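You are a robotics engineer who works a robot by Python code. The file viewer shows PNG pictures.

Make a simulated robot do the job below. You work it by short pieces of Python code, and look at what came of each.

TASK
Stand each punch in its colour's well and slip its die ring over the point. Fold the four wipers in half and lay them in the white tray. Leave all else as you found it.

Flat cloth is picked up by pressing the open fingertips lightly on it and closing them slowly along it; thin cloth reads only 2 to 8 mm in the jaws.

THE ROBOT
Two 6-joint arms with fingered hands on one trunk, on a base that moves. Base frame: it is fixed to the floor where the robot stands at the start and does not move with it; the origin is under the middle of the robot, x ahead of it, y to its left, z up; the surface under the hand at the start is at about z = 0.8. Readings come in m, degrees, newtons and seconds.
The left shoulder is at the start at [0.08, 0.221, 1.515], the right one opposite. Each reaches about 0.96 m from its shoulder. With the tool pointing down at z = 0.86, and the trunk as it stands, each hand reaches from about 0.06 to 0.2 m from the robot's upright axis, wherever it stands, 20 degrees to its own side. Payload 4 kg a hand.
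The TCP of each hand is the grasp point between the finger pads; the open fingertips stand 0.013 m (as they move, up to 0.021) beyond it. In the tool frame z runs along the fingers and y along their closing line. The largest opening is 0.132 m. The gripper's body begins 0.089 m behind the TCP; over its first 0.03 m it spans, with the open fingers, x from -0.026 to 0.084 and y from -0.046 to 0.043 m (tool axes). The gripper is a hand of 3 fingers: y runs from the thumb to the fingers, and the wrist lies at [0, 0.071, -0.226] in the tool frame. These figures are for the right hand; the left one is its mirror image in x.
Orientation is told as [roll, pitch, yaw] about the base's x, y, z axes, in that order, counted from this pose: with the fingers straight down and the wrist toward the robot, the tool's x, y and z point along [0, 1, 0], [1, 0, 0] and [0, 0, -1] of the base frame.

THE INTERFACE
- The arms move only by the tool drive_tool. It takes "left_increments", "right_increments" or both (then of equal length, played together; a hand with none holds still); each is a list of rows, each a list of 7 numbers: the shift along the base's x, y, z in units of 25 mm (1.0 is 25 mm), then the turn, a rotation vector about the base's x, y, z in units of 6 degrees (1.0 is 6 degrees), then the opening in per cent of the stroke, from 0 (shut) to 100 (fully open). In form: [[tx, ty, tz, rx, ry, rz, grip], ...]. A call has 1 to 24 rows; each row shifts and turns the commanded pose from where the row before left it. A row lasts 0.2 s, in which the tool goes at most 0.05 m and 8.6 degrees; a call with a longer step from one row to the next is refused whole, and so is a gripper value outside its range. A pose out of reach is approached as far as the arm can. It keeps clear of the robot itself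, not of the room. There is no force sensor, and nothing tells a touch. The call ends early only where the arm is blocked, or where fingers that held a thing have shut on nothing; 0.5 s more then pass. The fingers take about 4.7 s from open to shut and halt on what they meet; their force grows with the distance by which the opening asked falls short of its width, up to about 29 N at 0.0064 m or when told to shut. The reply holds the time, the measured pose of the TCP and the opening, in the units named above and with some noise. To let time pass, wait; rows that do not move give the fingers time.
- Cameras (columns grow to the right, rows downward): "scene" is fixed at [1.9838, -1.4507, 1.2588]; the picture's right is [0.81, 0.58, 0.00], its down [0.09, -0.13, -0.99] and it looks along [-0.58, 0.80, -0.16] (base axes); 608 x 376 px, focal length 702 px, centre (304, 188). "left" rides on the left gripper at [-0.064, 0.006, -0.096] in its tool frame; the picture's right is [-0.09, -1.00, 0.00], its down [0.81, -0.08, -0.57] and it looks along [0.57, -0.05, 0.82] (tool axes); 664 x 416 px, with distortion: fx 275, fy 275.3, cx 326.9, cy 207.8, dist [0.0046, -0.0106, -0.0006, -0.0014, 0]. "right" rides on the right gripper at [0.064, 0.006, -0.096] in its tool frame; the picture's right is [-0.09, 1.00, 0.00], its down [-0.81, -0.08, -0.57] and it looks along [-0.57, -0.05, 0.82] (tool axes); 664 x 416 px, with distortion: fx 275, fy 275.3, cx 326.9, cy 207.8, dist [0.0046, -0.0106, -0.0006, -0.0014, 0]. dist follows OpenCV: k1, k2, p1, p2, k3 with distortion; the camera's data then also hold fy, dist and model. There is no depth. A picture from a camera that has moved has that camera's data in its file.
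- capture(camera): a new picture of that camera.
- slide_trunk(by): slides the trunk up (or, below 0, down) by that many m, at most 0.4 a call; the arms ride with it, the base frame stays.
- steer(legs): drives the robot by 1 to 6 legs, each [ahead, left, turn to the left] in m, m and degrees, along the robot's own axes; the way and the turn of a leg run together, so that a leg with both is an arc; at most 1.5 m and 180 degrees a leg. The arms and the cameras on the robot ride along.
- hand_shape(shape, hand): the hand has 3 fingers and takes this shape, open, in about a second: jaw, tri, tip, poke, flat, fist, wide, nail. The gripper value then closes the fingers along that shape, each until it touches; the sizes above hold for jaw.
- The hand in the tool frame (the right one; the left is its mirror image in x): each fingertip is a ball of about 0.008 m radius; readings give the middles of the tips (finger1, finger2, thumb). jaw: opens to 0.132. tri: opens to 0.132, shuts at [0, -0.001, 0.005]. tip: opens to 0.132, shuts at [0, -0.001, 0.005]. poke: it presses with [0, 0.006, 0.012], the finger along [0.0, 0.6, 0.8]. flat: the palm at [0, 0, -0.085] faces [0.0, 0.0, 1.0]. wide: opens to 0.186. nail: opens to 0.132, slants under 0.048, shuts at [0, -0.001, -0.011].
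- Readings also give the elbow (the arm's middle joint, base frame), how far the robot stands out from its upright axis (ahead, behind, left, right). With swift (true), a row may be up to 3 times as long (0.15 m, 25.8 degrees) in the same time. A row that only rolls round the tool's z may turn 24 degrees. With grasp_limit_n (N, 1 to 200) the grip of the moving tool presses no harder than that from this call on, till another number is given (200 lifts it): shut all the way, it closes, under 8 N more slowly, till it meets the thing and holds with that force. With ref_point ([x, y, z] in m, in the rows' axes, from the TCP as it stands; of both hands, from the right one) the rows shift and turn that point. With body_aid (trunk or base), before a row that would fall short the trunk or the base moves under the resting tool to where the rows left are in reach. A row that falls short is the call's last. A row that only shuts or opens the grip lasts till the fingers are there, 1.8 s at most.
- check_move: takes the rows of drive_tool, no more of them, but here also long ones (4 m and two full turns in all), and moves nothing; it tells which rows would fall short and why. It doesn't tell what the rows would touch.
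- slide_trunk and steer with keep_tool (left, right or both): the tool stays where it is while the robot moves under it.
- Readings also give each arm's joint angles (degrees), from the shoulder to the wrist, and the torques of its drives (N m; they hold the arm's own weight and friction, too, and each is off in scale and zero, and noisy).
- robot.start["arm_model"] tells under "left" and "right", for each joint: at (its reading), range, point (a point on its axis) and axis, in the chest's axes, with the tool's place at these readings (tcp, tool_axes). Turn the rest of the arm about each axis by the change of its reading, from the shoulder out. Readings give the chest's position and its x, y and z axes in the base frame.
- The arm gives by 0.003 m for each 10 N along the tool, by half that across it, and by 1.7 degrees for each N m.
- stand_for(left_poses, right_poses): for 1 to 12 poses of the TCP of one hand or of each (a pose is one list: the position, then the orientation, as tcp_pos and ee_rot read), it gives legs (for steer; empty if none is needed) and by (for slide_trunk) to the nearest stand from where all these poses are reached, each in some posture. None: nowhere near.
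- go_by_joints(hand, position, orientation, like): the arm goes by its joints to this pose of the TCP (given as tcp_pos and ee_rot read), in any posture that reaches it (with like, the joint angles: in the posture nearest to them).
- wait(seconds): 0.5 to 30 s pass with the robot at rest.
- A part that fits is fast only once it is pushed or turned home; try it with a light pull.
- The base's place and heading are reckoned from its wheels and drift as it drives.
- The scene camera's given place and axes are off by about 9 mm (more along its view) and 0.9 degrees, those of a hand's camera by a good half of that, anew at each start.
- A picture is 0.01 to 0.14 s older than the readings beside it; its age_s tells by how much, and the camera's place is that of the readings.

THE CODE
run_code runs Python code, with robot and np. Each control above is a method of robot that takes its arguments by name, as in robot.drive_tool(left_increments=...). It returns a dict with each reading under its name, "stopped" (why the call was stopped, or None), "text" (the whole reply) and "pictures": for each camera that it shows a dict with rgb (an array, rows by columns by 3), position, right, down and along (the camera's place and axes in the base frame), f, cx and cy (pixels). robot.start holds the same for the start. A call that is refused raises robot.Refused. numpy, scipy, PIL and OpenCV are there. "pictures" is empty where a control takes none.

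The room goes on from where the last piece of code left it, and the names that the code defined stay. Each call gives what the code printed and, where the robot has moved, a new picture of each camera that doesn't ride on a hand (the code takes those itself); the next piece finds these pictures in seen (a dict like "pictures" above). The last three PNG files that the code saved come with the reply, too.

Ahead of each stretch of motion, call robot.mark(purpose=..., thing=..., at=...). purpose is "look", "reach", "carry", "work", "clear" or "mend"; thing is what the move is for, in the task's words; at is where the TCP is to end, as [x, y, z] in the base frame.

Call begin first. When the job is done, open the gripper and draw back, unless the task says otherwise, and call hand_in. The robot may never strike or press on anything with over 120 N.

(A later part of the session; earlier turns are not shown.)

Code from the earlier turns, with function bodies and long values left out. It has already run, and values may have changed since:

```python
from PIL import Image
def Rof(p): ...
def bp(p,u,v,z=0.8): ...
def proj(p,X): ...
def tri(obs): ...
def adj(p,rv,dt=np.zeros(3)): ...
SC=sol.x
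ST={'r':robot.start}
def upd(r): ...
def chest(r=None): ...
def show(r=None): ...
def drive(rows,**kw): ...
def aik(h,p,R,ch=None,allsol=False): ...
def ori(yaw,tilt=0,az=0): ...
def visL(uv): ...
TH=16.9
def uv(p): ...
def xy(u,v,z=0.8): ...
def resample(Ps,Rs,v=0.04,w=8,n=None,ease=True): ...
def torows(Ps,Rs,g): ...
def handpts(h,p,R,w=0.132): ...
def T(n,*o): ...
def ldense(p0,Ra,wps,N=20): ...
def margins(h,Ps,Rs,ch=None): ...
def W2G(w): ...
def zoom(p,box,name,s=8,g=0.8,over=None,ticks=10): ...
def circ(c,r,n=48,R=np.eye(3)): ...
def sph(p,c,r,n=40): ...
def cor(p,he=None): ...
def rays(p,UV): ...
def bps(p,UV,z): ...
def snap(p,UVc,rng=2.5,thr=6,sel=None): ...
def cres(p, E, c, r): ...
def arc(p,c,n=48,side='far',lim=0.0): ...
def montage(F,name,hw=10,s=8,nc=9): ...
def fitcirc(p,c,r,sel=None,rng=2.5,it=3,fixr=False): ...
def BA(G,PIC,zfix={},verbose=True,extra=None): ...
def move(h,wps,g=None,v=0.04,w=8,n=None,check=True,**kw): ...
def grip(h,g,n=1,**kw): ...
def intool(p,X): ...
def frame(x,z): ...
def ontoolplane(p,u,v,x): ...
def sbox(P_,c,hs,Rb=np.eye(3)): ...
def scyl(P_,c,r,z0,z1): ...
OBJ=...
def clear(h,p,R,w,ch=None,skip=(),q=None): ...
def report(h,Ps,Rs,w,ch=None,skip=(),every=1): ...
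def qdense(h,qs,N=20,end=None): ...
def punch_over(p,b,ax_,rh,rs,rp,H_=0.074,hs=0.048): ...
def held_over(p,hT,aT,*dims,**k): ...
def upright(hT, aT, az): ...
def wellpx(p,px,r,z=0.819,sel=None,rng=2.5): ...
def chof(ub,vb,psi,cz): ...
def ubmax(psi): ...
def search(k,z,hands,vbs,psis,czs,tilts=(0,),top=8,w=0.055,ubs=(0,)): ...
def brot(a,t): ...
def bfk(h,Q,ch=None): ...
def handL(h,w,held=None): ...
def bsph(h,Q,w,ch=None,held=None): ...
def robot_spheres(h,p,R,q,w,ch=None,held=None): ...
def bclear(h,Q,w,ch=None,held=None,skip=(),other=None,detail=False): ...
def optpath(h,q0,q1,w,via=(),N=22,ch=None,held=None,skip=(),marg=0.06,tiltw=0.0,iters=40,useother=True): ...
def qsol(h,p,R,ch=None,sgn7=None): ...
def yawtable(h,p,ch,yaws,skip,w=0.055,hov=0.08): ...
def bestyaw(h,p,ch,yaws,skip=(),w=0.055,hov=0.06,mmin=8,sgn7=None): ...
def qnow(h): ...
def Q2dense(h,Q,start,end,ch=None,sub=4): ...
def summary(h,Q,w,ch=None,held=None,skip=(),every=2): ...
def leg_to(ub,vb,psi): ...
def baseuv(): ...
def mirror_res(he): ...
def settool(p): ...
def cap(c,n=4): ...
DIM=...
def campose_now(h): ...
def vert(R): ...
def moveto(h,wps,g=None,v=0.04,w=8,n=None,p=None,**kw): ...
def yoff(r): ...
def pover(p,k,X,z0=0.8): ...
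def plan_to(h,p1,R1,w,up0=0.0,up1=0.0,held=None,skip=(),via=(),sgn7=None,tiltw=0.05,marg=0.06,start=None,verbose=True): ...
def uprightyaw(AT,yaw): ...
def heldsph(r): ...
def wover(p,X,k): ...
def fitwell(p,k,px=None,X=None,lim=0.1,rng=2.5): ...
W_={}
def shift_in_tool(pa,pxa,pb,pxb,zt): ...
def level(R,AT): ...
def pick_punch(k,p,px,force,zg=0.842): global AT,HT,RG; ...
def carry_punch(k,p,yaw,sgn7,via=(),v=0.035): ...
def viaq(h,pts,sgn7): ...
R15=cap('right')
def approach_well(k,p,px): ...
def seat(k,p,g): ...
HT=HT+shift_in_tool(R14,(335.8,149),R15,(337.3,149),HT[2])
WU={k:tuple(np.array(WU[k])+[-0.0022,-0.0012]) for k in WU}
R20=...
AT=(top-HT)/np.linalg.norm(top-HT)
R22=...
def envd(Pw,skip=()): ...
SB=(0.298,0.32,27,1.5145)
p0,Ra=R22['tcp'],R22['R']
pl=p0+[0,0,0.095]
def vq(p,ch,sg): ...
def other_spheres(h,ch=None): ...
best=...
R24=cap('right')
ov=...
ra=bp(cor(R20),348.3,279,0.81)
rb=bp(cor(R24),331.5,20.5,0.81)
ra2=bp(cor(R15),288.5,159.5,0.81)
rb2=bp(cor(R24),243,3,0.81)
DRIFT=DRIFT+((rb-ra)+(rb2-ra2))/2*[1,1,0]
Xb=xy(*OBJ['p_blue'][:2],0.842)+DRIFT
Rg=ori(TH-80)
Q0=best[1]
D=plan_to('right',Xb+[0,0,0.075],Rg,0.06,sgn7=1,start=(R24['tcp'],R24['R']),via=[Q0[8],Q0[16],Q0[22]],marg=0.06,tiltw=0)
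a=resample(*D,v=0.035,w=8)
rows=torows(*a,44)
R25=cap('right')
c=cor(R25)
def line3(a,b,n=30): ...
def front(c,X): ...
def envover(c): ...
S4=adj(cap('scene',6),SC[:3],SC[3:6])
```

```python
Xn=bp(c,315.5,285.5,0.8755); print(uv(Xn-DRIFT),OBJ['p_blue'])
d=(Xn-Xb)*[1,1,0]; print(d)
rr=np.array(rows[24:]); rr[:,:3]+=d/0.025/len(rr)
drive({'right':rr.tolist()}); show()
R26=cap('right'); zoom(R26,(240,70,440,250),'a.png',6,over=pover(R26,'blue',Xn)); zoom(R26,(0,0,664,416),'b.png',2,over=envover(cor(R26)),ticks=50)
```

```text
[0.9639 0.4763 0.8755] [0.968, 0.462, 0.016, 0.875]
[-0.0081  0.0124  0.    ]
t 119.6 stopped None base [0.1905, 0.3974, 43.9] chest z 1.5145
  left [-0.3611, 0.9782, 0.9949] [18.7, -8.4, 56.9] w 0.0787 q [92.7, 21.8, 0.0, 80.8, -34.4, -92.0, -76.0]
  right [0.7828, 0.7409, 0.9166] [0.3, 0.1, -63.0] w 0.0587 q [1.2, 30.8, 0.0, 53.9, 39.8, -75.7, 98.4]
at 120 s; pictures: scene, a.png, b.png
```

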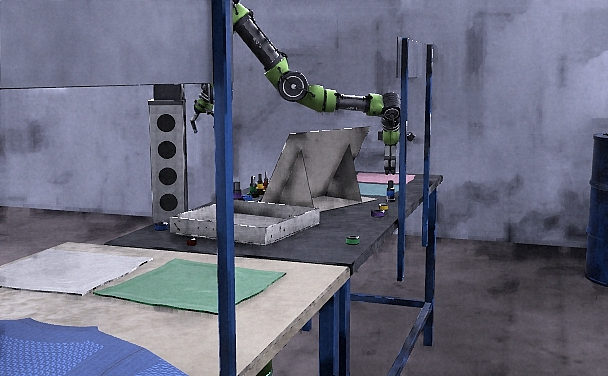

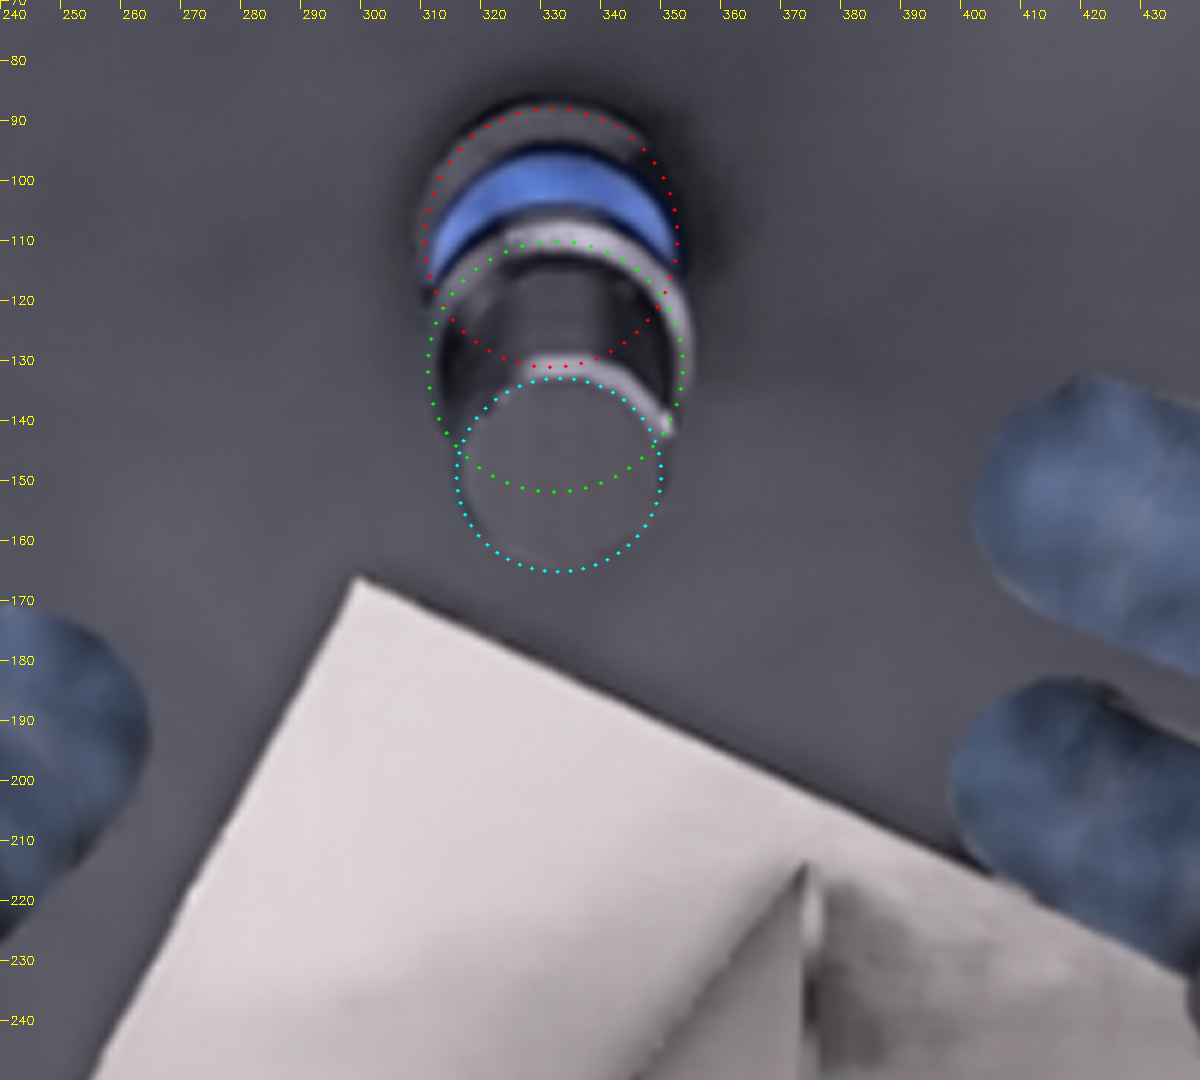

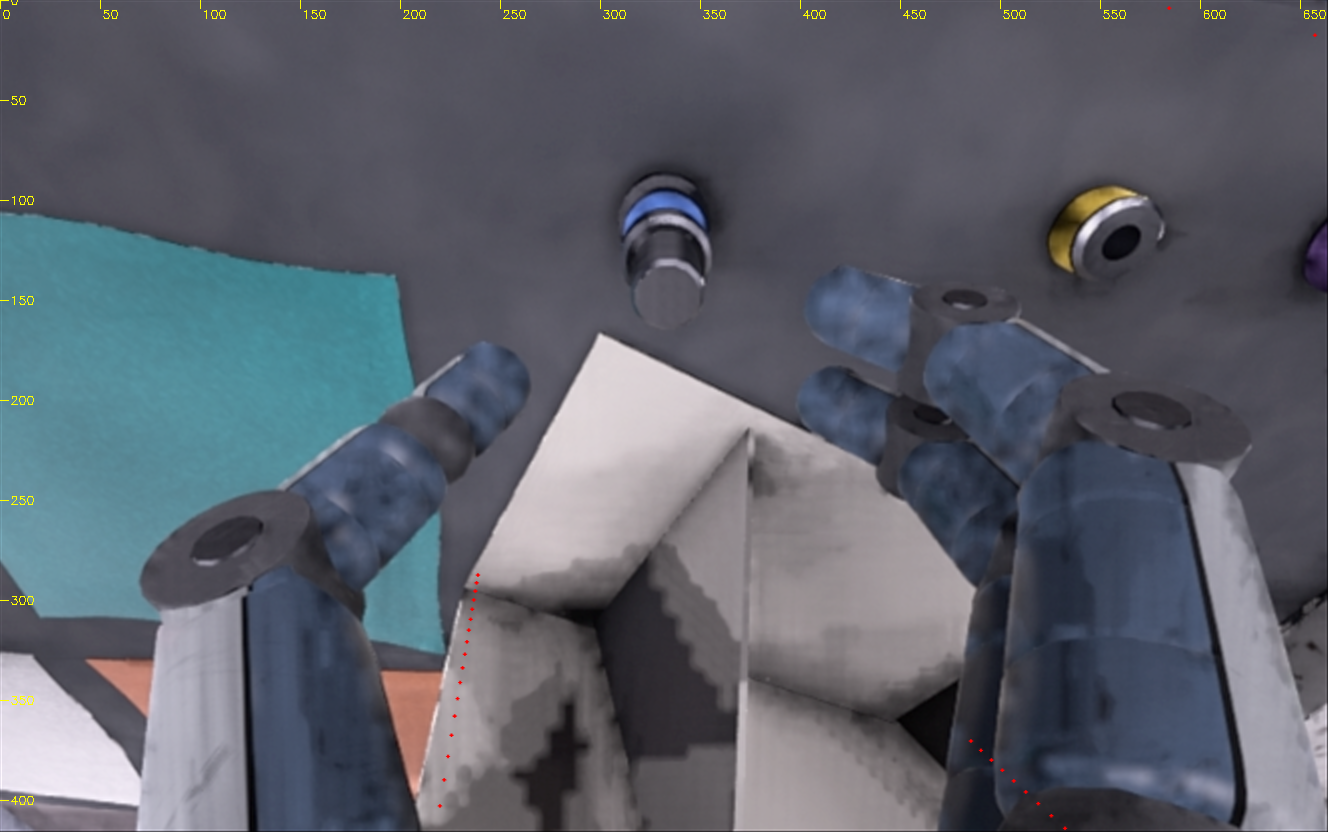

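```python
c=cor(R26); DIM['blue']=(0.0161,0.0135,0.0096)
X=bp(c,333.4,147.6,0.8755); OBJ['p_blue'][:2]=uv(X-DRIFT)[:2]
YR=bp(c,560.5,121.3,0.818); OBJ['r_yellow'][:2]=uv(YR-DRIFT)[:2]; print(OBJ['p_blue'],OBJ['r_yellow'])
q=qsol('right',np.r_[X[:2],0.842],vert(R26['R']),None,1); cl=bclear('right',q[None],0.058,skip=['p_blue','table'],detail=True); print(cl,q)
if cl[0][0]>0.03: R27=pick_punch('blue',R26,(333.4,147.6),18)
```

```text
[np.float64(0.9655214882297781), np.float64(0.4762540527578324), 0.016, 0.875] [np.float64(0.9766462000996834), np.float64(0.31345958262028917), 0.015, 0.818]
Traceback (most recent call last):
  File "code84", line 5, in <module>
    q=qsol('right',np.r_[X[:2],0.842],vert(R26['R']),None,1); cl=bclear('right',q[None],0.058,skip=['p_blue','table'],detail=True); print(cl,q)
  File "code50", line 4, in qsol
    assert s,('no ik',aik(h,p,R,ch)); return max(s,key=lambda x:x[0])[1]
           ^
AssertionError: ('no ik', (-99, None))
at 120 s; pictures: none, as the robot has not moved
```

```python
c0,Rc0=chest()
for dz in [0,-0.015,-0.03]:
  for yaw in [-80,-90,-100]:
    ch=(c0+[0,0,dz],Rc0); m,q=aik('right',np.r_[X[:2],0.842],ori(TH+yaw),ch)
    print(dz,yaw,round(m,1),None if q is None else (q.round(0),bclear('right',q[None],0.058,ch,skip=['p_blue','table'],detail=True)))
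```

```text
0 -80 -99 None
0 -90 23.1 (array([  1.,  39.,   0.,  25.,  46., -54.,  92.]), [(0.041, 'board', 'fore')])
0 -100 31.8 (array([  0.,  35.,   0.,  34.,  43., -50., 104.]), [(0.027, 'board', 'fore')])
-0.015 -80 23.3 (array([  1.,  41.,   0.,  25.,  45., -62.,  85.]), [(0.044, 'board', 'fore')])
-0.015 -90 32.7 (array([  1.,  36.,   0.,  35.,  43., -58.,  97.]), [(0.029, 'board', 'fore')])
-0.015 -100 38.6 (array([  0.,  32.,   0.,  41.,  40., -54., 108.]), [(0.018, 'board', 'fore')])
-0.03 -80 32.5 (array([  1.,  37.,   0.,  35.,  43., -66.,  90.]), [(0.027, 'board', 'fore')])
-0.03 -90 39.1 (array([  1.,  34.,   0.,  41.,  41., -62., 100.]), [(0.016, 'board', 'fore')])
-0.03 -100 44.1 (array([  0.,  31.,   0.,  46.,  38., -56., 111.]), [(0.007, 'board', 'fore')])
at 120 s; pictures: none, as the robot has not moved
```

```python
_vert=vert
vert=lambda R:ori(TH-91)
R27=pick_punch('blue',R26,(333.4,147.6),18,zg=0.843)
vert=_vert
```

```text
punch in tool [-0.0004  0.0008  0.0044]
[ 49  80 164]
[[0.0117, 0.0158, 0.0052], [-0.0116, 0.017, 0.0044], [0.0001, -0.0185, 0.0032]] 0.0214
t 126.8 stopped None base [0.1905, 0.3974, 43.9] chest z 1.5145
  left [-0.361, 0.9782, 0.995] [18.7, -8.4, 56.9] w 0.0787 q [92.7, 21.8, 0.0, 80.8, -34.4, -92.0, -76.0]
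  right [0.7843, 0.7418, 0.8736] [-0.2, -0.2, -74.2] w 0.0209 q [0.6, 31.5, 0.0, 45.5, 40.0, -62.7, 103.0]
[[0.0117, 0.0158, 0.0052], [-0.0116, 0.017, 0.0044], [0.0001, -0.0185, 0.0032]]
at 127 s; pictures: scene, a.png
```

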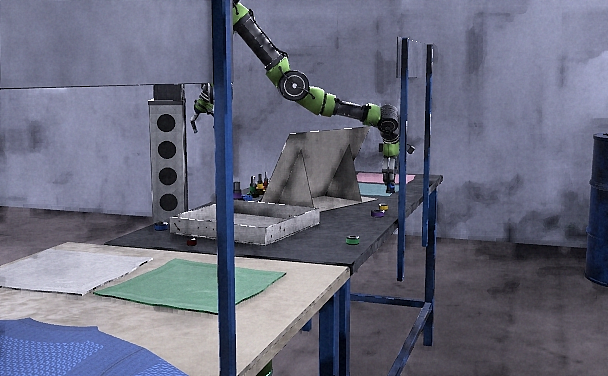

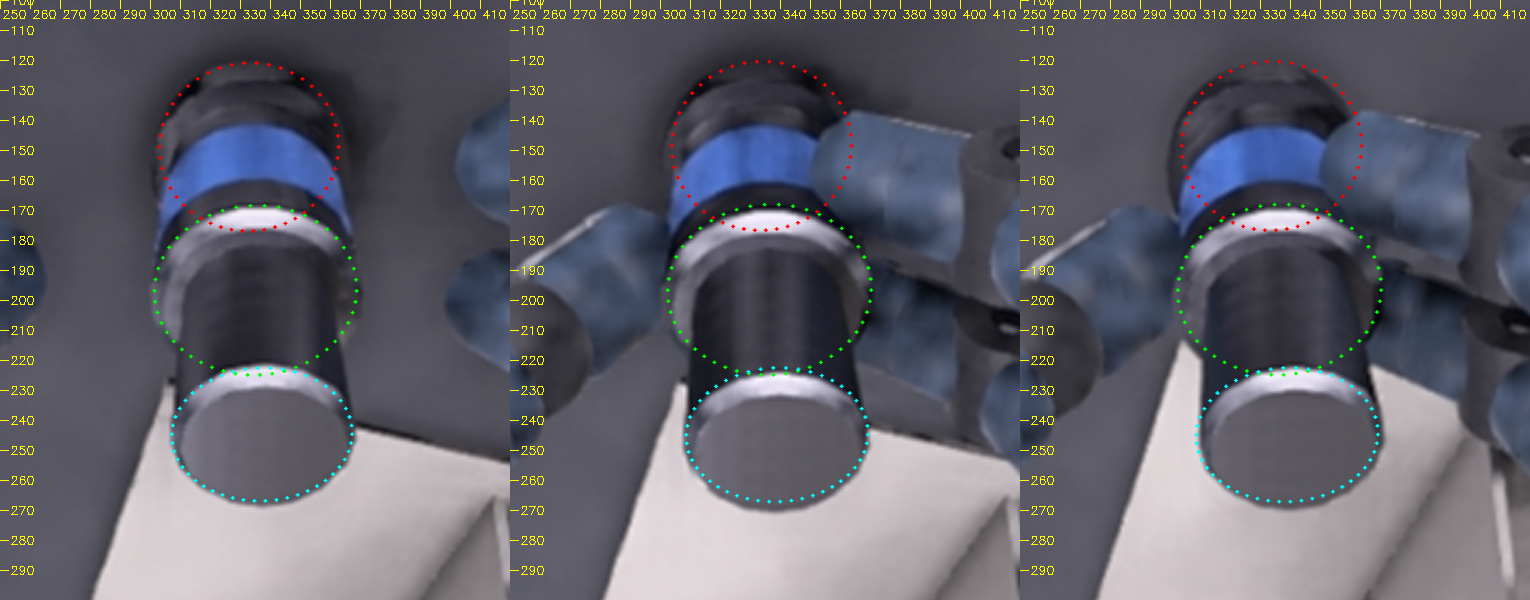

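```python
top=HT+AT*0.0755; top=top+shift_in_tool(RG,(337.5,248),R27,(341,249.5),top[2]); HT=HT+[0,-0.0005,0]; AT=(top-HT)/np.linalg.norm(top-HT); print(HT,AT)
OBJ.pop('p_blue')
for yaw in [0,-15,-30]:
    for z in [0.85,0.89,0.93]:
        m,q=aik('right',xy(*WU['blue'],z)+DRIFT,ori(TH+yaw)); print(yaw,z,round(m),q.round(0),bclear('right',q[None],0.045,skip=['table','rack'],detail=True))
VIA=[vq((0.98,0.58,1.0,-60,15,20),None,1),vq((0.8,0.66,1.02,-50,20,50),None,1),vq((0.55,0.5,1.0,-40,15,60),None,1)]
a=carry_punch('blue',R27,-25,1,via=VIA); print(len(a[0]))
```

```text
[0.0002 0.0008 0.0419] [-0.015   0.0229 -0.9996]
0 0.85 12 [ -25.  -34.    0.  112.   32. -103.   53.] [(0.043, 'p_purple', 'tip')]
0 0.89 7 [ -25.  -35.    0.  120.   33. -108.   56.] [(0.043, 'p_purple', 'tip')]
0 0.93 1 [ -25.  -36.    0.  127.   34. -114.   60.] [(0.057, 'p_purple', 'tip')]
-15 0.85 19 [-22. -36.   0. 113.  36. -96.  61.] [(0.034, 'p_purple', 'tip')]
-15 0.89 14 [ -22.  -38.    0.  121.   36. -101.   65.] [(0.034, 'p_purple', 'tip')]
-15 0.93 9 [ -22.  -39.    0.  128.   37. -106.   68.] [(0.051, 'p_purple', 'tip')]
-30 0.85 27 [-19. -38.   0. 114.  39. -88.  70.] [(0.023, 'p_purple', 'fing')]
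-30 0.89 23 [-19. -40.   0. 122.  39. -92.  73.] [(0.027, 'p_purple', 'tip')]
-30 0.93 18 [-19. -42.   0. 129.  39. -97.  77.] [(0.046, 'p_purple', 'tip')]
   [0.965 0.478 0.889] tilt 0 (0.043, 'table', 'held') 45
   [0.928 0.578 0.944] tilt 4 (0.042, 'posts', 'cam') 43
   [0.848 0.625 0.97 ] tilt 6 (0.049, 'board', 'knuck') 36
   [0.754 0.609 0.981] tilt 6 (0.068, 'board', 'fing') 26
   [0.666 0.554 0.985] tilt 7 (0.049, 'gusset1', 'fing') 18
   [0.608 0.458 0.978] tilt 7 (0.083, 'gusset1', 'knuck') 13
   [0.559 0.354 0.963] tilt 7 (0.064, 'gusset0', 'knuck') 11
   [0.484 0.282 0.924] tilt 1 (0.041, 'p_green', 'held') 17
  min (0.04, 'board', 'neck') joint margin 11.4
26
at 127 s; pictures: none, as the robot has not moved
```

```python
a=carry_punch('blue',R27,-18,1,via=VIA,v=0.04); print(len(a[0]))
drive({'right':torows(*a,0)}); show(); print(ST['r']['right_fingertips'])
R28=cap('right'); zoom(R28,(260,70,420,290),'a.png',6,over=held_over(R28,HT,AT,*DIM['blue'],H_=0.0745,hs=0.047)+wover(R28,xy(*WU['blue'])+DRIFT,'blue'))
```

```text
[0.965 0.478 0.889] tilt 0 (0.043, 'table', 'held') 45
   [0.927 0.578 0.944] tilt 4 (0.043, 'posts', 'cam') 42
   [0.847 0.624 0.969] tilt 6 (0.049, 'board', 'knuck') 35
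   [0.751 0.608 0.979] tilt 7 (0.069, 'board', 'fing') 24
   [0.664 0.552 0.984] tilt 8 (0.049, 'gusset1', 'fing') 16
   [0.608 0.456 0.976] tilt 8 (0.082, 'gusset1', 'knuck') 10
   [0.558 0.352 0.962] tilt 7 (0.064, 'p_green', 'held') 8
   [0.484 0.281 0.924] tilt 1 (0.041, 'p_green', 'held') 13
  min (0.04, 'board', 'neck') joint margin 7.9
23
t 132.5 stopped None base [0.1905, 0.3974, 43.9] chest z 1.5145
  left [-0.3618, 0.9777, 0.9947] [18.7, -8.4, 56.9] w 0.0787 q [92.6, 21.8, 0.0, 80.7, -34.5, -92.0, -75.9]
  right [0.3813, 0.4132, 0.8938] [-0.8, -1.2, -1.3] w 0.0209 q [-24.4, -38.9, 0.0, 122.1, 36.1, -97.8, 70.0]
[[0.0123, 0.015, 0.0051], [-0.0117, 0.0164, 0.0045], [0.0001, -0.0185, 0.0032]]
at 132 s; pictures: scene, a.png
```

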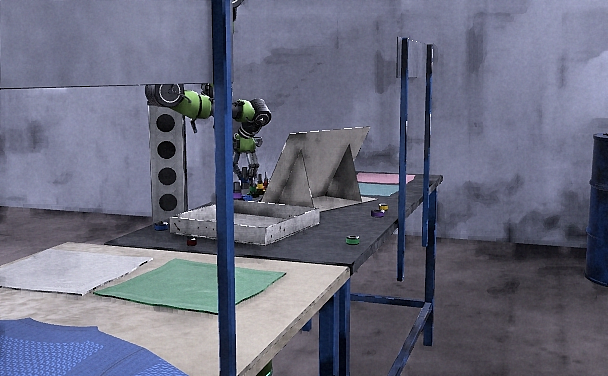

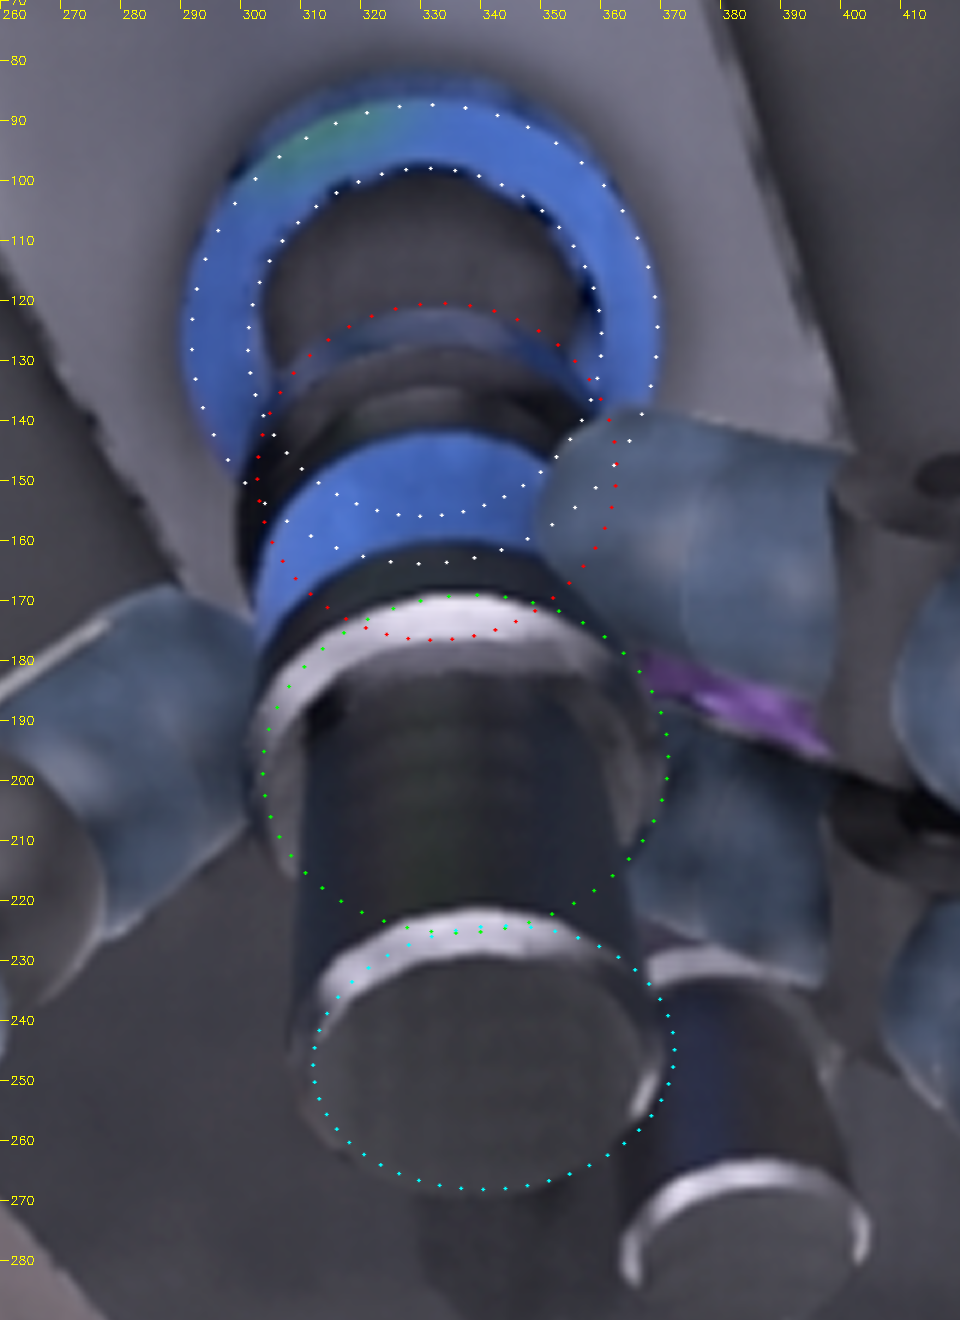

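```python
top=HT+AT*0.0755; top=top+shift_in_tool(R27,(341,249.5),R28,(338.7,248.7),top[2]); AT=(top-HT)/np.linalg.norm(top-HT)
R29=approach_well('blue',R28,(330,126.5))
Image.open('a.png').save('b.png')
e=np.linalg.norm((R29['tcp']+R29['R']@HT-W_['blue'])[:2]); print(e)
def seat(k,p,g):
    h=p['cam']; X=W_[k]; tg=np.r_[X[:2],0.809]-p['R']@HT
    moveto(h,[(tg,p['R'])],v=0.006,p=p)
    p1=cap(h); a_=zoom(p1,(240,100,440,300),None,4,over=held_over(p1,HT,AT,*DIM[k],H_=0.0745,hs=0.047))
    robot.mark(purpose='clear',thing=k+' punch',at=tg.tolist())
    grip(h,g); show()
    p2=cap(h); b_=zoom(p2,(240,100,440,300),None,4,over=pover(p2,k,X,0.809))
    Image.fromarray(np.hstack([a_,b_])).save('a.png'); OBJ['p_'+k]=[*WU[k],DIM[k][1]+0.001,0.885]; return p2
if e<0.0013: R30=seat('blue',R29,40)
```

```text
well blue [0.3835 0.4147 0.822 ] n [16, 22] rms 0.51
well blue [0.3833 0.4146 0.822 ] n [20, 23] rms 0.58
head [0.3843 0.4149 0.8254]
0.0010960637756017
t 136.1 stopped None base [0.1905, 0.3974, 43.9] chest z 1.5145
  left [-0.3617, 0.9775, 0.9949] [18.7, -8.4, 56.9] w 0.0787 q [92.6, 21.8, 0.0, 80.8, -34.5, -92.0, -75.9]
  right [0.3809, 0.4148, 0.8505] [-0.8, -1.2, -1.3] w 0.0527 q [-24.8, -36.8, 0.0, 113.7, 35.9, -92.5, 66.7]
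at 136 s; pictures: scene, b.png, a.png
```

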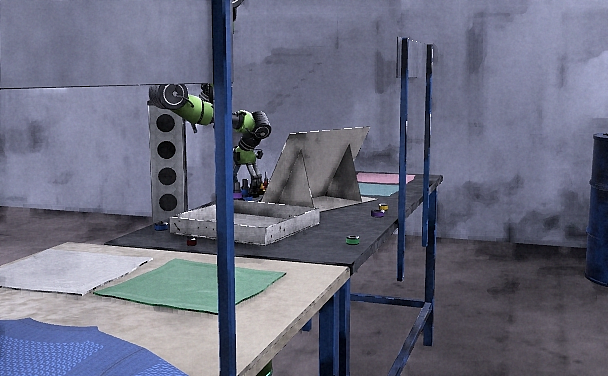

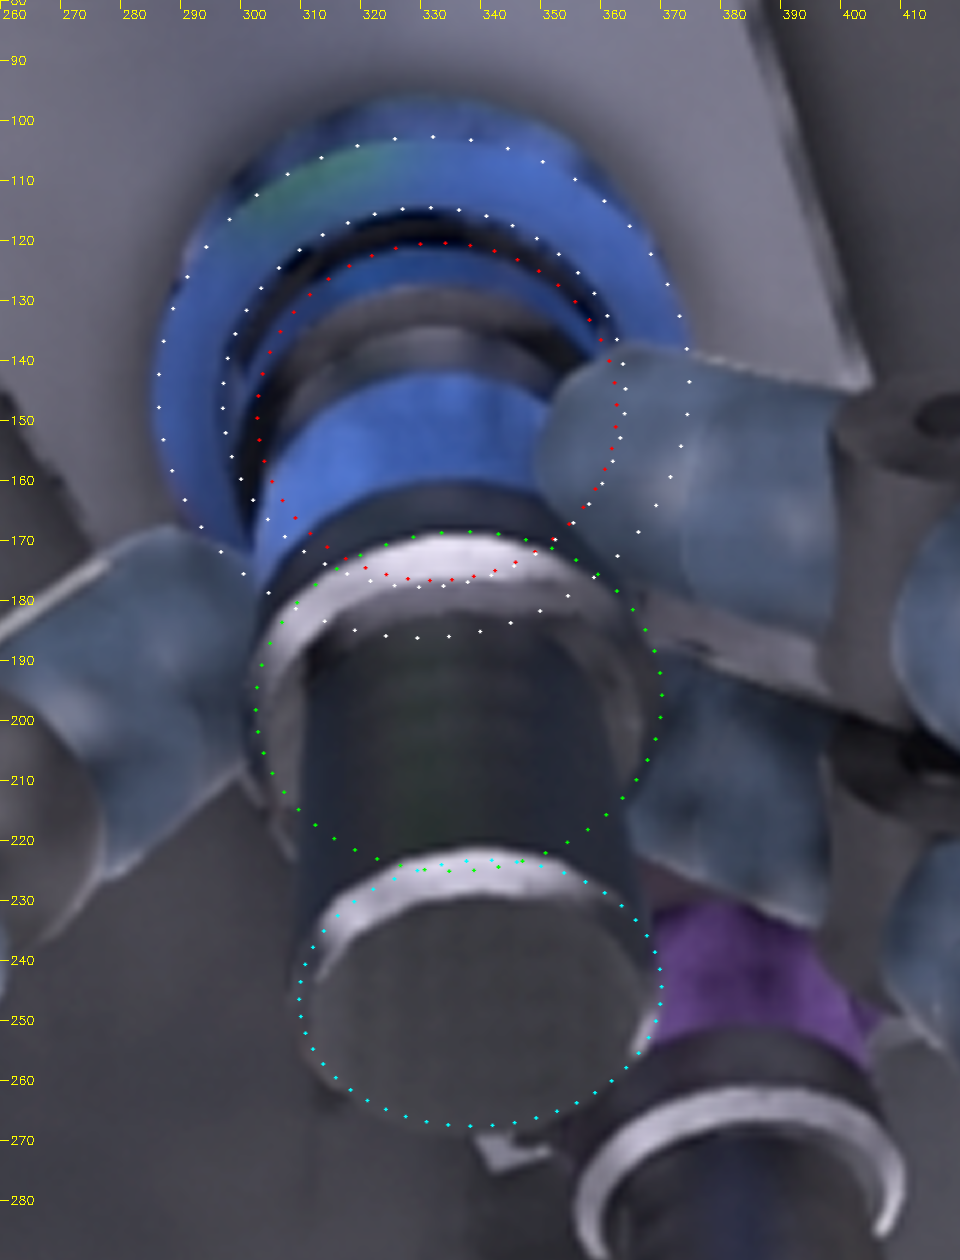

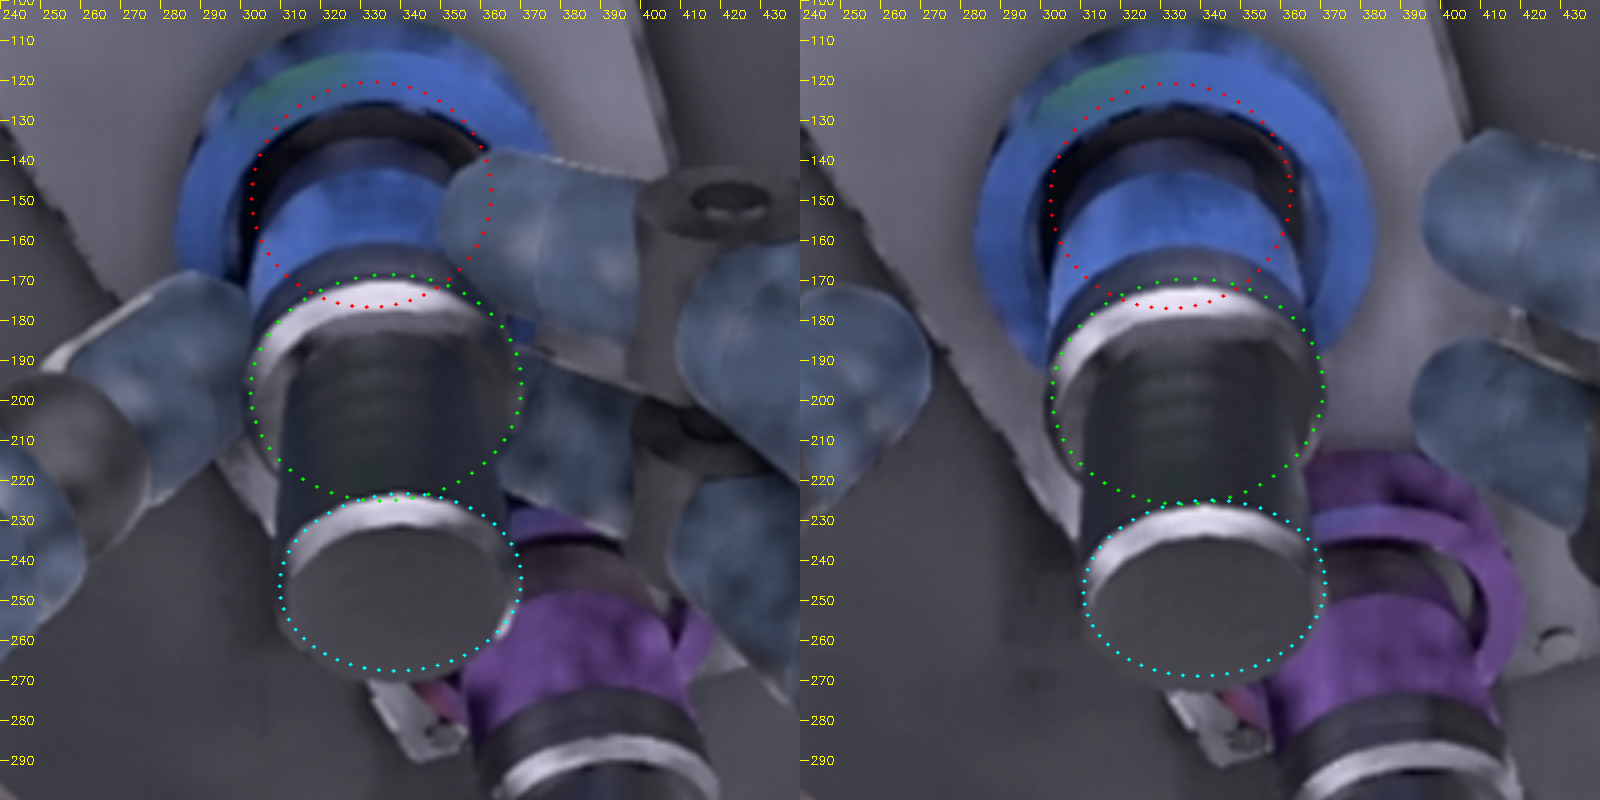

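```python
OBJ['r_purple'][:2]=[0.983,0.204]
YR=xy(*OBJ['r_yellow'][:2],0.8155)+DRIFT
for yaw in [-70,-80,-90,-100,-110]:
    m,q=aik('right',YR,ori(TH+yaw)); print(yaw,round(m,1),None if q is None else (q.round(0),bclear('right',q[None],0.05,skip=['r_yellow','table'],detail=True),bclear('right',q[None],0.05,skip=['r_yellow','table','posts','r_purple'],detail=True)))
Rg=ori(TH-85); Ds=[]
for VIA in [[vq((0.55,0.5,1.0,-40,15,60),None,1),vq((0.8,0.66,1.02,-50,20,50),None,1),vq((0.98,0.55,1.0,-70,15,20),None,1)],
            [vq((0.6,0.03,1.0,-90,20,-20),None,1),vq((0.88,0.05,1.02,-100,10,0),None,1),vq((0.92,0.25,1.02,-90,5,0),None,1)]]:
    D=plan_to('right',YR+[0,0,0.05],Rg,0.052,up0=0.055,up1=0.02,sgn7=1,start=(R30['tcp'],R30['R']),via=VIA,marg=0.05,tiltw=0.02)
    a=resample(*D); print(len(a[0])); Ds.append(a)
```

```text
-70 -99 None
-80 24.9 (array([ 18.,  35.,   0.,  27.,  44., -70.,  71.]), [(0.032, 'posts', 'wrist')], [(0.048, 'board', 'fore')])
-90 33.7 (array([ 18.,  31.,   0.,  36.,  44., -66.,  81.]), [(0.028, 'board', 'fore')], [(0.028, 'board', 'fore')])
-100 39.8 (array([ 17.,  27.,   0.,  42.,  44., -61.,  90.]), [(0.016, 'board', 'fore')], [(0.016, 'board', 'fore')])
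-110 44.5 (array([ 17.,  24.,   0.,  46.,  42., -56., 100.]), [(0.009, 'board', 'fore')], [(0.009, 'board', 'fore')])
Traceback (most recent call last):
  File "code90", line 8, in <module>
    [vq((0.6,0.03,1.0,-90,20,-20),None,1),vq((0.88,0.05,1.02,-100,10,0),None,1),vq((0.92,0.25,1.02,-90,5,0),None,1)]]:
     ~~^^^^^^^^^^^^^^^^^^^^^^^^^^^^^^^^^^
  File "code78", line 10, in vq
    def vq(p,ch,sg): return qsol('right',xy(*p[:3])+DRIFT,ori(TH+p[3],*(p[4:] or (0,0))),ch,sg)
                            ~~~~^^^^^^^^^^^^^^^^^^^^^^^^^^^^^^^^^^^^^^^^^^^^^^^^^^^^^^^^^^^^^^^
  File "code50", line 4, in qsol
    assert s,('no ik',aik(h,p,R,ch)); return max(s,key=lambda x:x[0])[1]
           ^
AssertionError: ('no ik', (np.float64(-6.217272226069696), array([  90.2662,  -33.1921,    0.    ,  137.0688,   29.087 , -121.2173,   32.4312])))
at 136 s; pictures: none, as the robot has not moved
```

```python
Rg=ori(TH-84)
VIA=[vq((0.55,0.5,1.0,-40,15,60),None,1),vq((0.8,0.66,1.02,-50,20,50),None,1),vq((0.98,0.55,1.0,-70,15,20),None,1)]
D=plan_to('right',YR+[0,0,0.05],Rg,0.052,up0=0.055,up1=0.02,sgn7=1,start=(R30['tcp'],R30['R']),via=VIA,marg=0.05,tiltw=0.02)
a=resample(*D); print(len(a[0]))
def pathcheck(h,a,w,sg,held=None,skip=()):
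    Qc=np.array([qsol(h,p,R,None,sg) for p,R in zip(*a)]); return bclear(h,Qc,w,held=held,skip=skip,other=other_spheres(h),detail=True)
print(pathcheck('right',a,0.052,1))
```

```text
[0.484 0.281 0.906] tilt 1 (0.017, 'p_blue', 'tip') 15
   [0.55  0.401 0.948] tilt 3 (0.054, 'p_yellow', 'tip') 11
   [0.619 0.514 0.964] tilt 6 (0.054, 'gusset1', 'knuck') 13
   [0.704 0.597 0.969] tilt 9 (0.059, 'gusset1', 'knuck') 19
   [0.809 0.627 0.966] tilt 11 (0.049, 'board', 'fing') 29
   [0.906 0.595 0.949] tilt 10 (0.05, 'board', 'knuck') 39
   [0.968 0.478 0.909] tilt 5 (0.047, 'posts', 'wrist') 40
   [0.977 0.315 0.886] tilt 0 (0.034, 'board', 'fore') 33
  min (0.017, 'p_blue', 'tip') joint margin 11.1
27
[(0.011, 'p_blue', 'tip'), (0.011, 'p_blue', 'tip'), (0.018, 'p_blue', 'tip'), (0.028, 'p_green', 'tip'), (0.038, 'p_green', 'tip'), (0.05, 'p_yellow', 'tip'), (0.062, 'p_yellow', 'tip'), (0.078, 'p_red', 'tip'), (0.069, 'gusset1', 'knuck'), (0.052, 'gusset1', 'knuck'), (0.049, 'gusset1', 'knuck'), (0.049, 'gusset1', 'knuck'), (0.061, 'gusset1', 'knuck'), (0.066, 'board', 'tip'), (0.053, 'board', 'fing'), (0.048, 'board', 'fing'), (0.048, 'board', 'knuck'), (0.048, 'board', 'knuck'), (0.049, 'board', 'neck'), (0.037, 'board', 'neck'), (0.04, 'board', 'neck'), (0.047, 'posts', 'wrist'), (0.053, 'posts', 'wrist'), (0.05, 'board', 'fore'), (0.042, 'board', 'fore'), (0.034, 'board', 'fore'), (0.031, 'board', 'fore')]
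at 136 s; pictures: none, as the robot has not moved
```

```python
robot.mark(purpose='reach',thing='yellow die ring',at=YR.tolist())
drive({'right':torows(*a,40)}); show()
R31=cap('right'); c=cor(R31)
def ring_over(p,b,R_,rb,Hh=0.018,Rm=np.eye(3)):
    c=cor(p); b=np.array(b,float); t=b+Rm[:,2]*Hh
    return [(proj(c,circ(b,R_,R=Rm)),(255,0,0)),(proj(c,circ(t,R_,R=Rm)),(0,255,0)),(proj(c,circ(t,rb,R=Rm)),(0,255,255))]
zoom(R31,(280,100,390,210),'a.png',10,over=ring_over(R31,np.r_[YR[:2],0.8],0.015,0.0065)); zoom(R31,(0,0,664,416),'b.png',2,over=envover(c),ticks=50)
```

```text
t 143.3 stopped None base [0.1905, 0.3974, 43.9] chest z 1.5145
  left [-0.3608, 0.9787, 0.9947] [18.7, -8.3, 56.9] w 0.0787 q [92.6, 21.8, 0.0, 80.7, -34.4, -92.0, -75.9]
  right [0.8426, 0.5889, 0.8656] [0.3, -0.2, -66.7] w 0.0529 q [17.9, 24.6, 0.0, 55.3, 40.5, -80.3, 85.2]
at 143 s; pictures: scene, a.png, b.png
```

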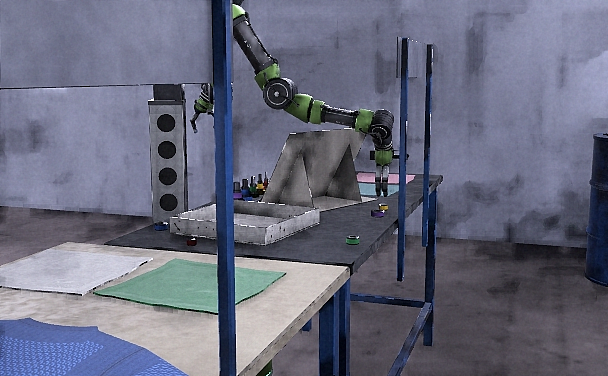

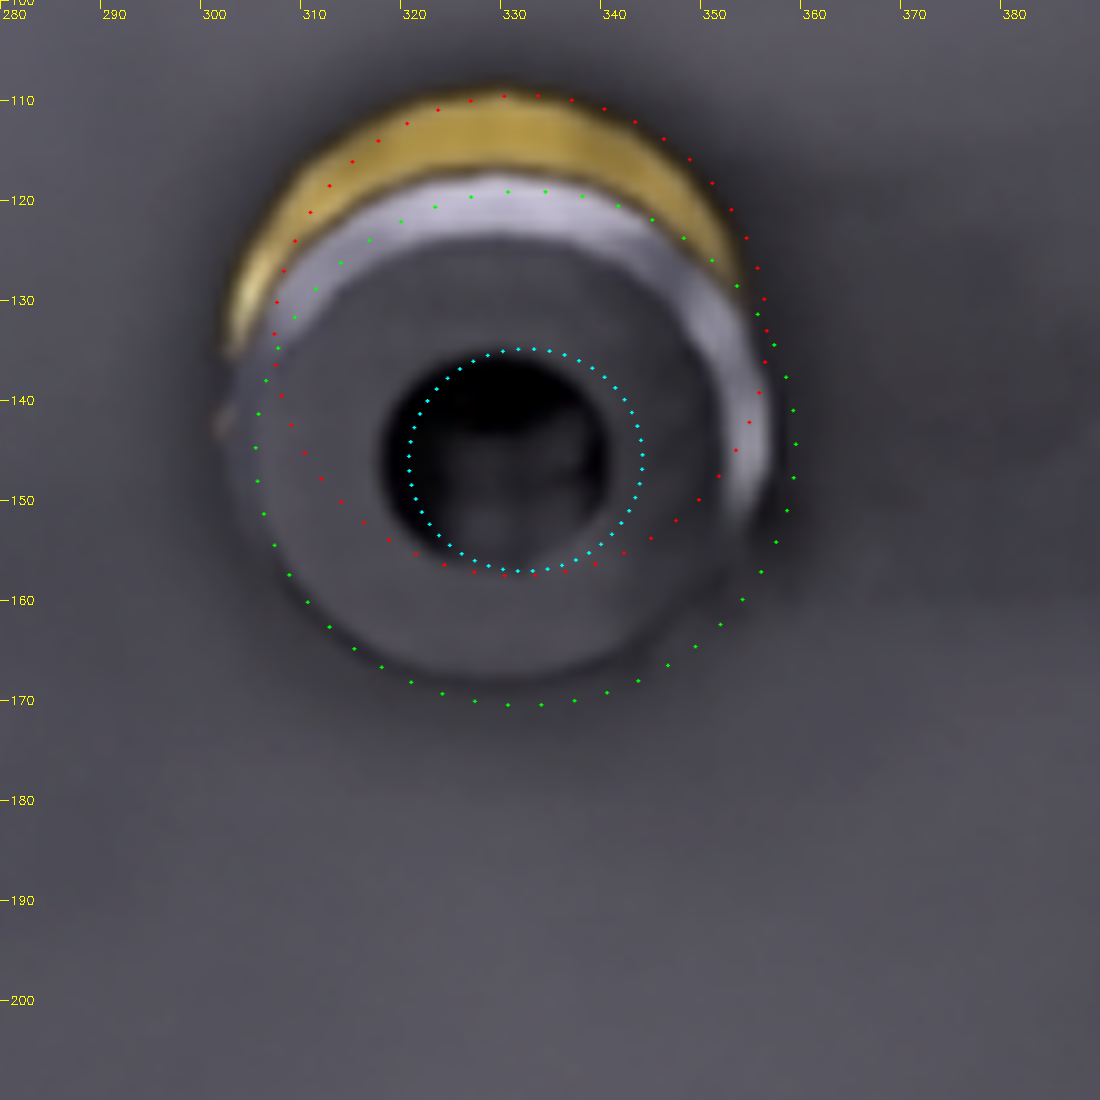

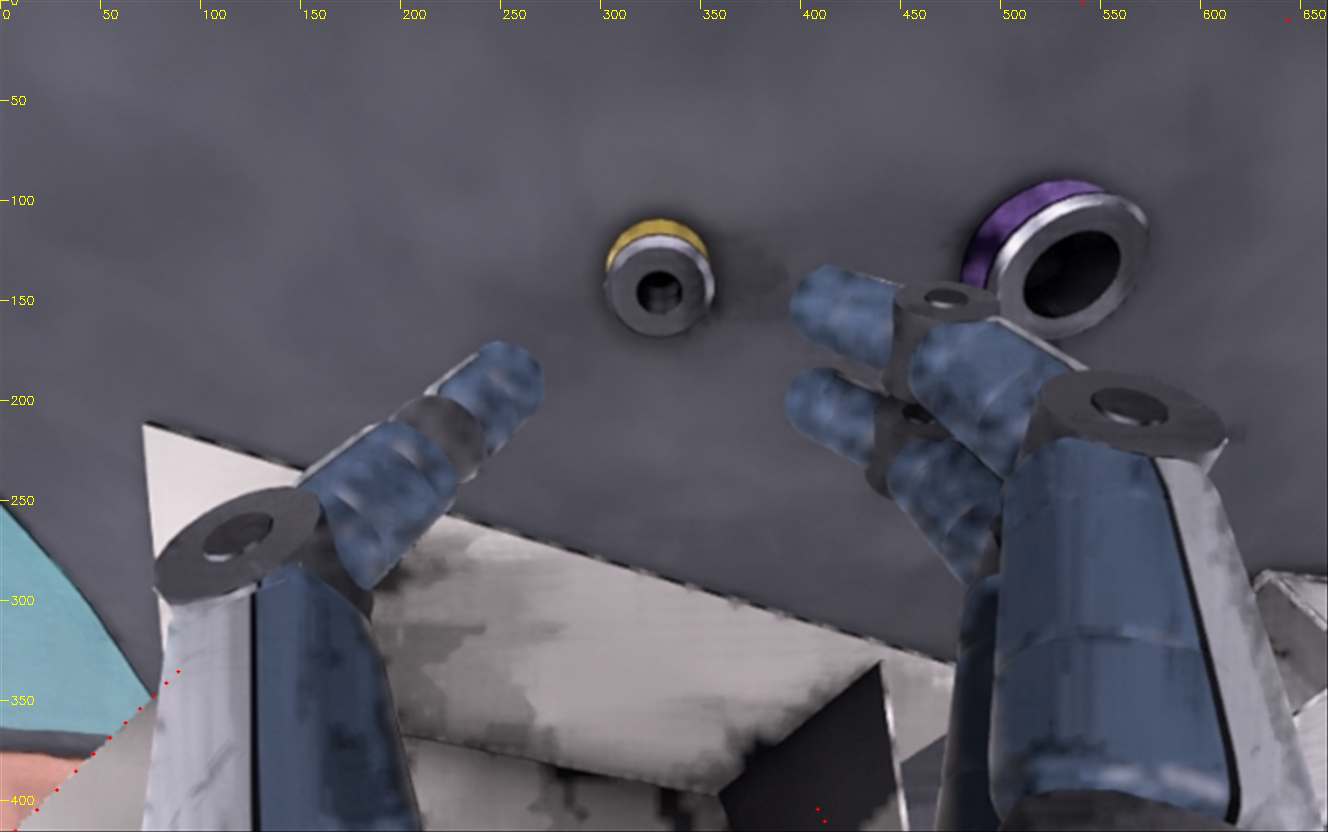

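```python
def fitbore(p,px,z,rb,rng=2.5):
    c=cor(p); X,r,E,s=fitcirc(c,bp(c,*px,z),rb,rng=rng); print('bore',X,round(r,5),len(E),round(s,2)); return X,r
X1,rb=fitbore(R31,(329.5,146.3),0.818,0.0064); X0,_=fitbore(R26,(560.5,121.3),0.818,0.0064)
print(tri([(cor(R31),*proj(cor(R31),X1)),(cor(R26),*proj(cor(R26),X0))]))
XP,rbp=fitbore(R31,(536,137),0.818,0.012); OBJ['r_purple'][:2]=uv(XP-DRIFT)[:2]; print(OBJ['r_purple'])
RD={'yellow':(0.0152,rb)}
def down_ring(k,p,X,Rg=None,zg=0.8155):
    h=p['cam']; Rg=vert(p['R']) if Rg is None else Rg; tg=np.r_[X[:2],zg]-Rg@[0,yoff(RD[k][0]),0]
    print(bclear(h,qsol(h,tg,Rg)[None],ST['r'][h+'_gripper_width'],skip=['r_'+k,'table'],detail=True))
    moveto(h,[(tg+[0,0,0.028],Rg),(tg,Rg)],v=0.012,p=p)
    p1=cap(h); print('tcp err',p1['tcp']-tg); return p1
R32=down_ring('yellow',R31,X1)
X2,r2=fitbore(R32,proj(cor(R32),X1),0.818,rb); print(tri([(cor(R31),*proj(cor(R31),X1)),(cor(R32),*proj(cor(R32),X2))]),intool(R32,X2))
zoom(R32,(240,120,430,260),'a.png',7,over=ring_over(R32,np.r_[X2[:2],0.8],*RD['yellow']))
```

```text
bore [0.8433 0.5907 0.818 ] 0.00644 48 0.15
bore [0.8439 0.5892 0.818 ] 0.00641 48 0.09
(array([0.8439, 0.5909, 0.8199]), [array([0.1, 0.2]), array([ 0. , -0.1])])
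bore [0.8835 0.485  0.818 ] 0.01249 48 0.12
[np.float64(0.9842431558348667), np.float64(0.20230654067462342), 0.021, 0.818]
[(0.036, 'board', 'fore')]
tcp err [-0.0002 -0.0006  0.0002]
bore [0.8431 0.5905 0.818 ] 0.00657 48 0.11
(array([0.8437, 0.5908, 0.8191]), [array([0.1, 0. ]), array([-0.1,  0. ])]) [ 0.0001  0.0006 -0.0023]
at 145 s; pictures: scene, a.png
```

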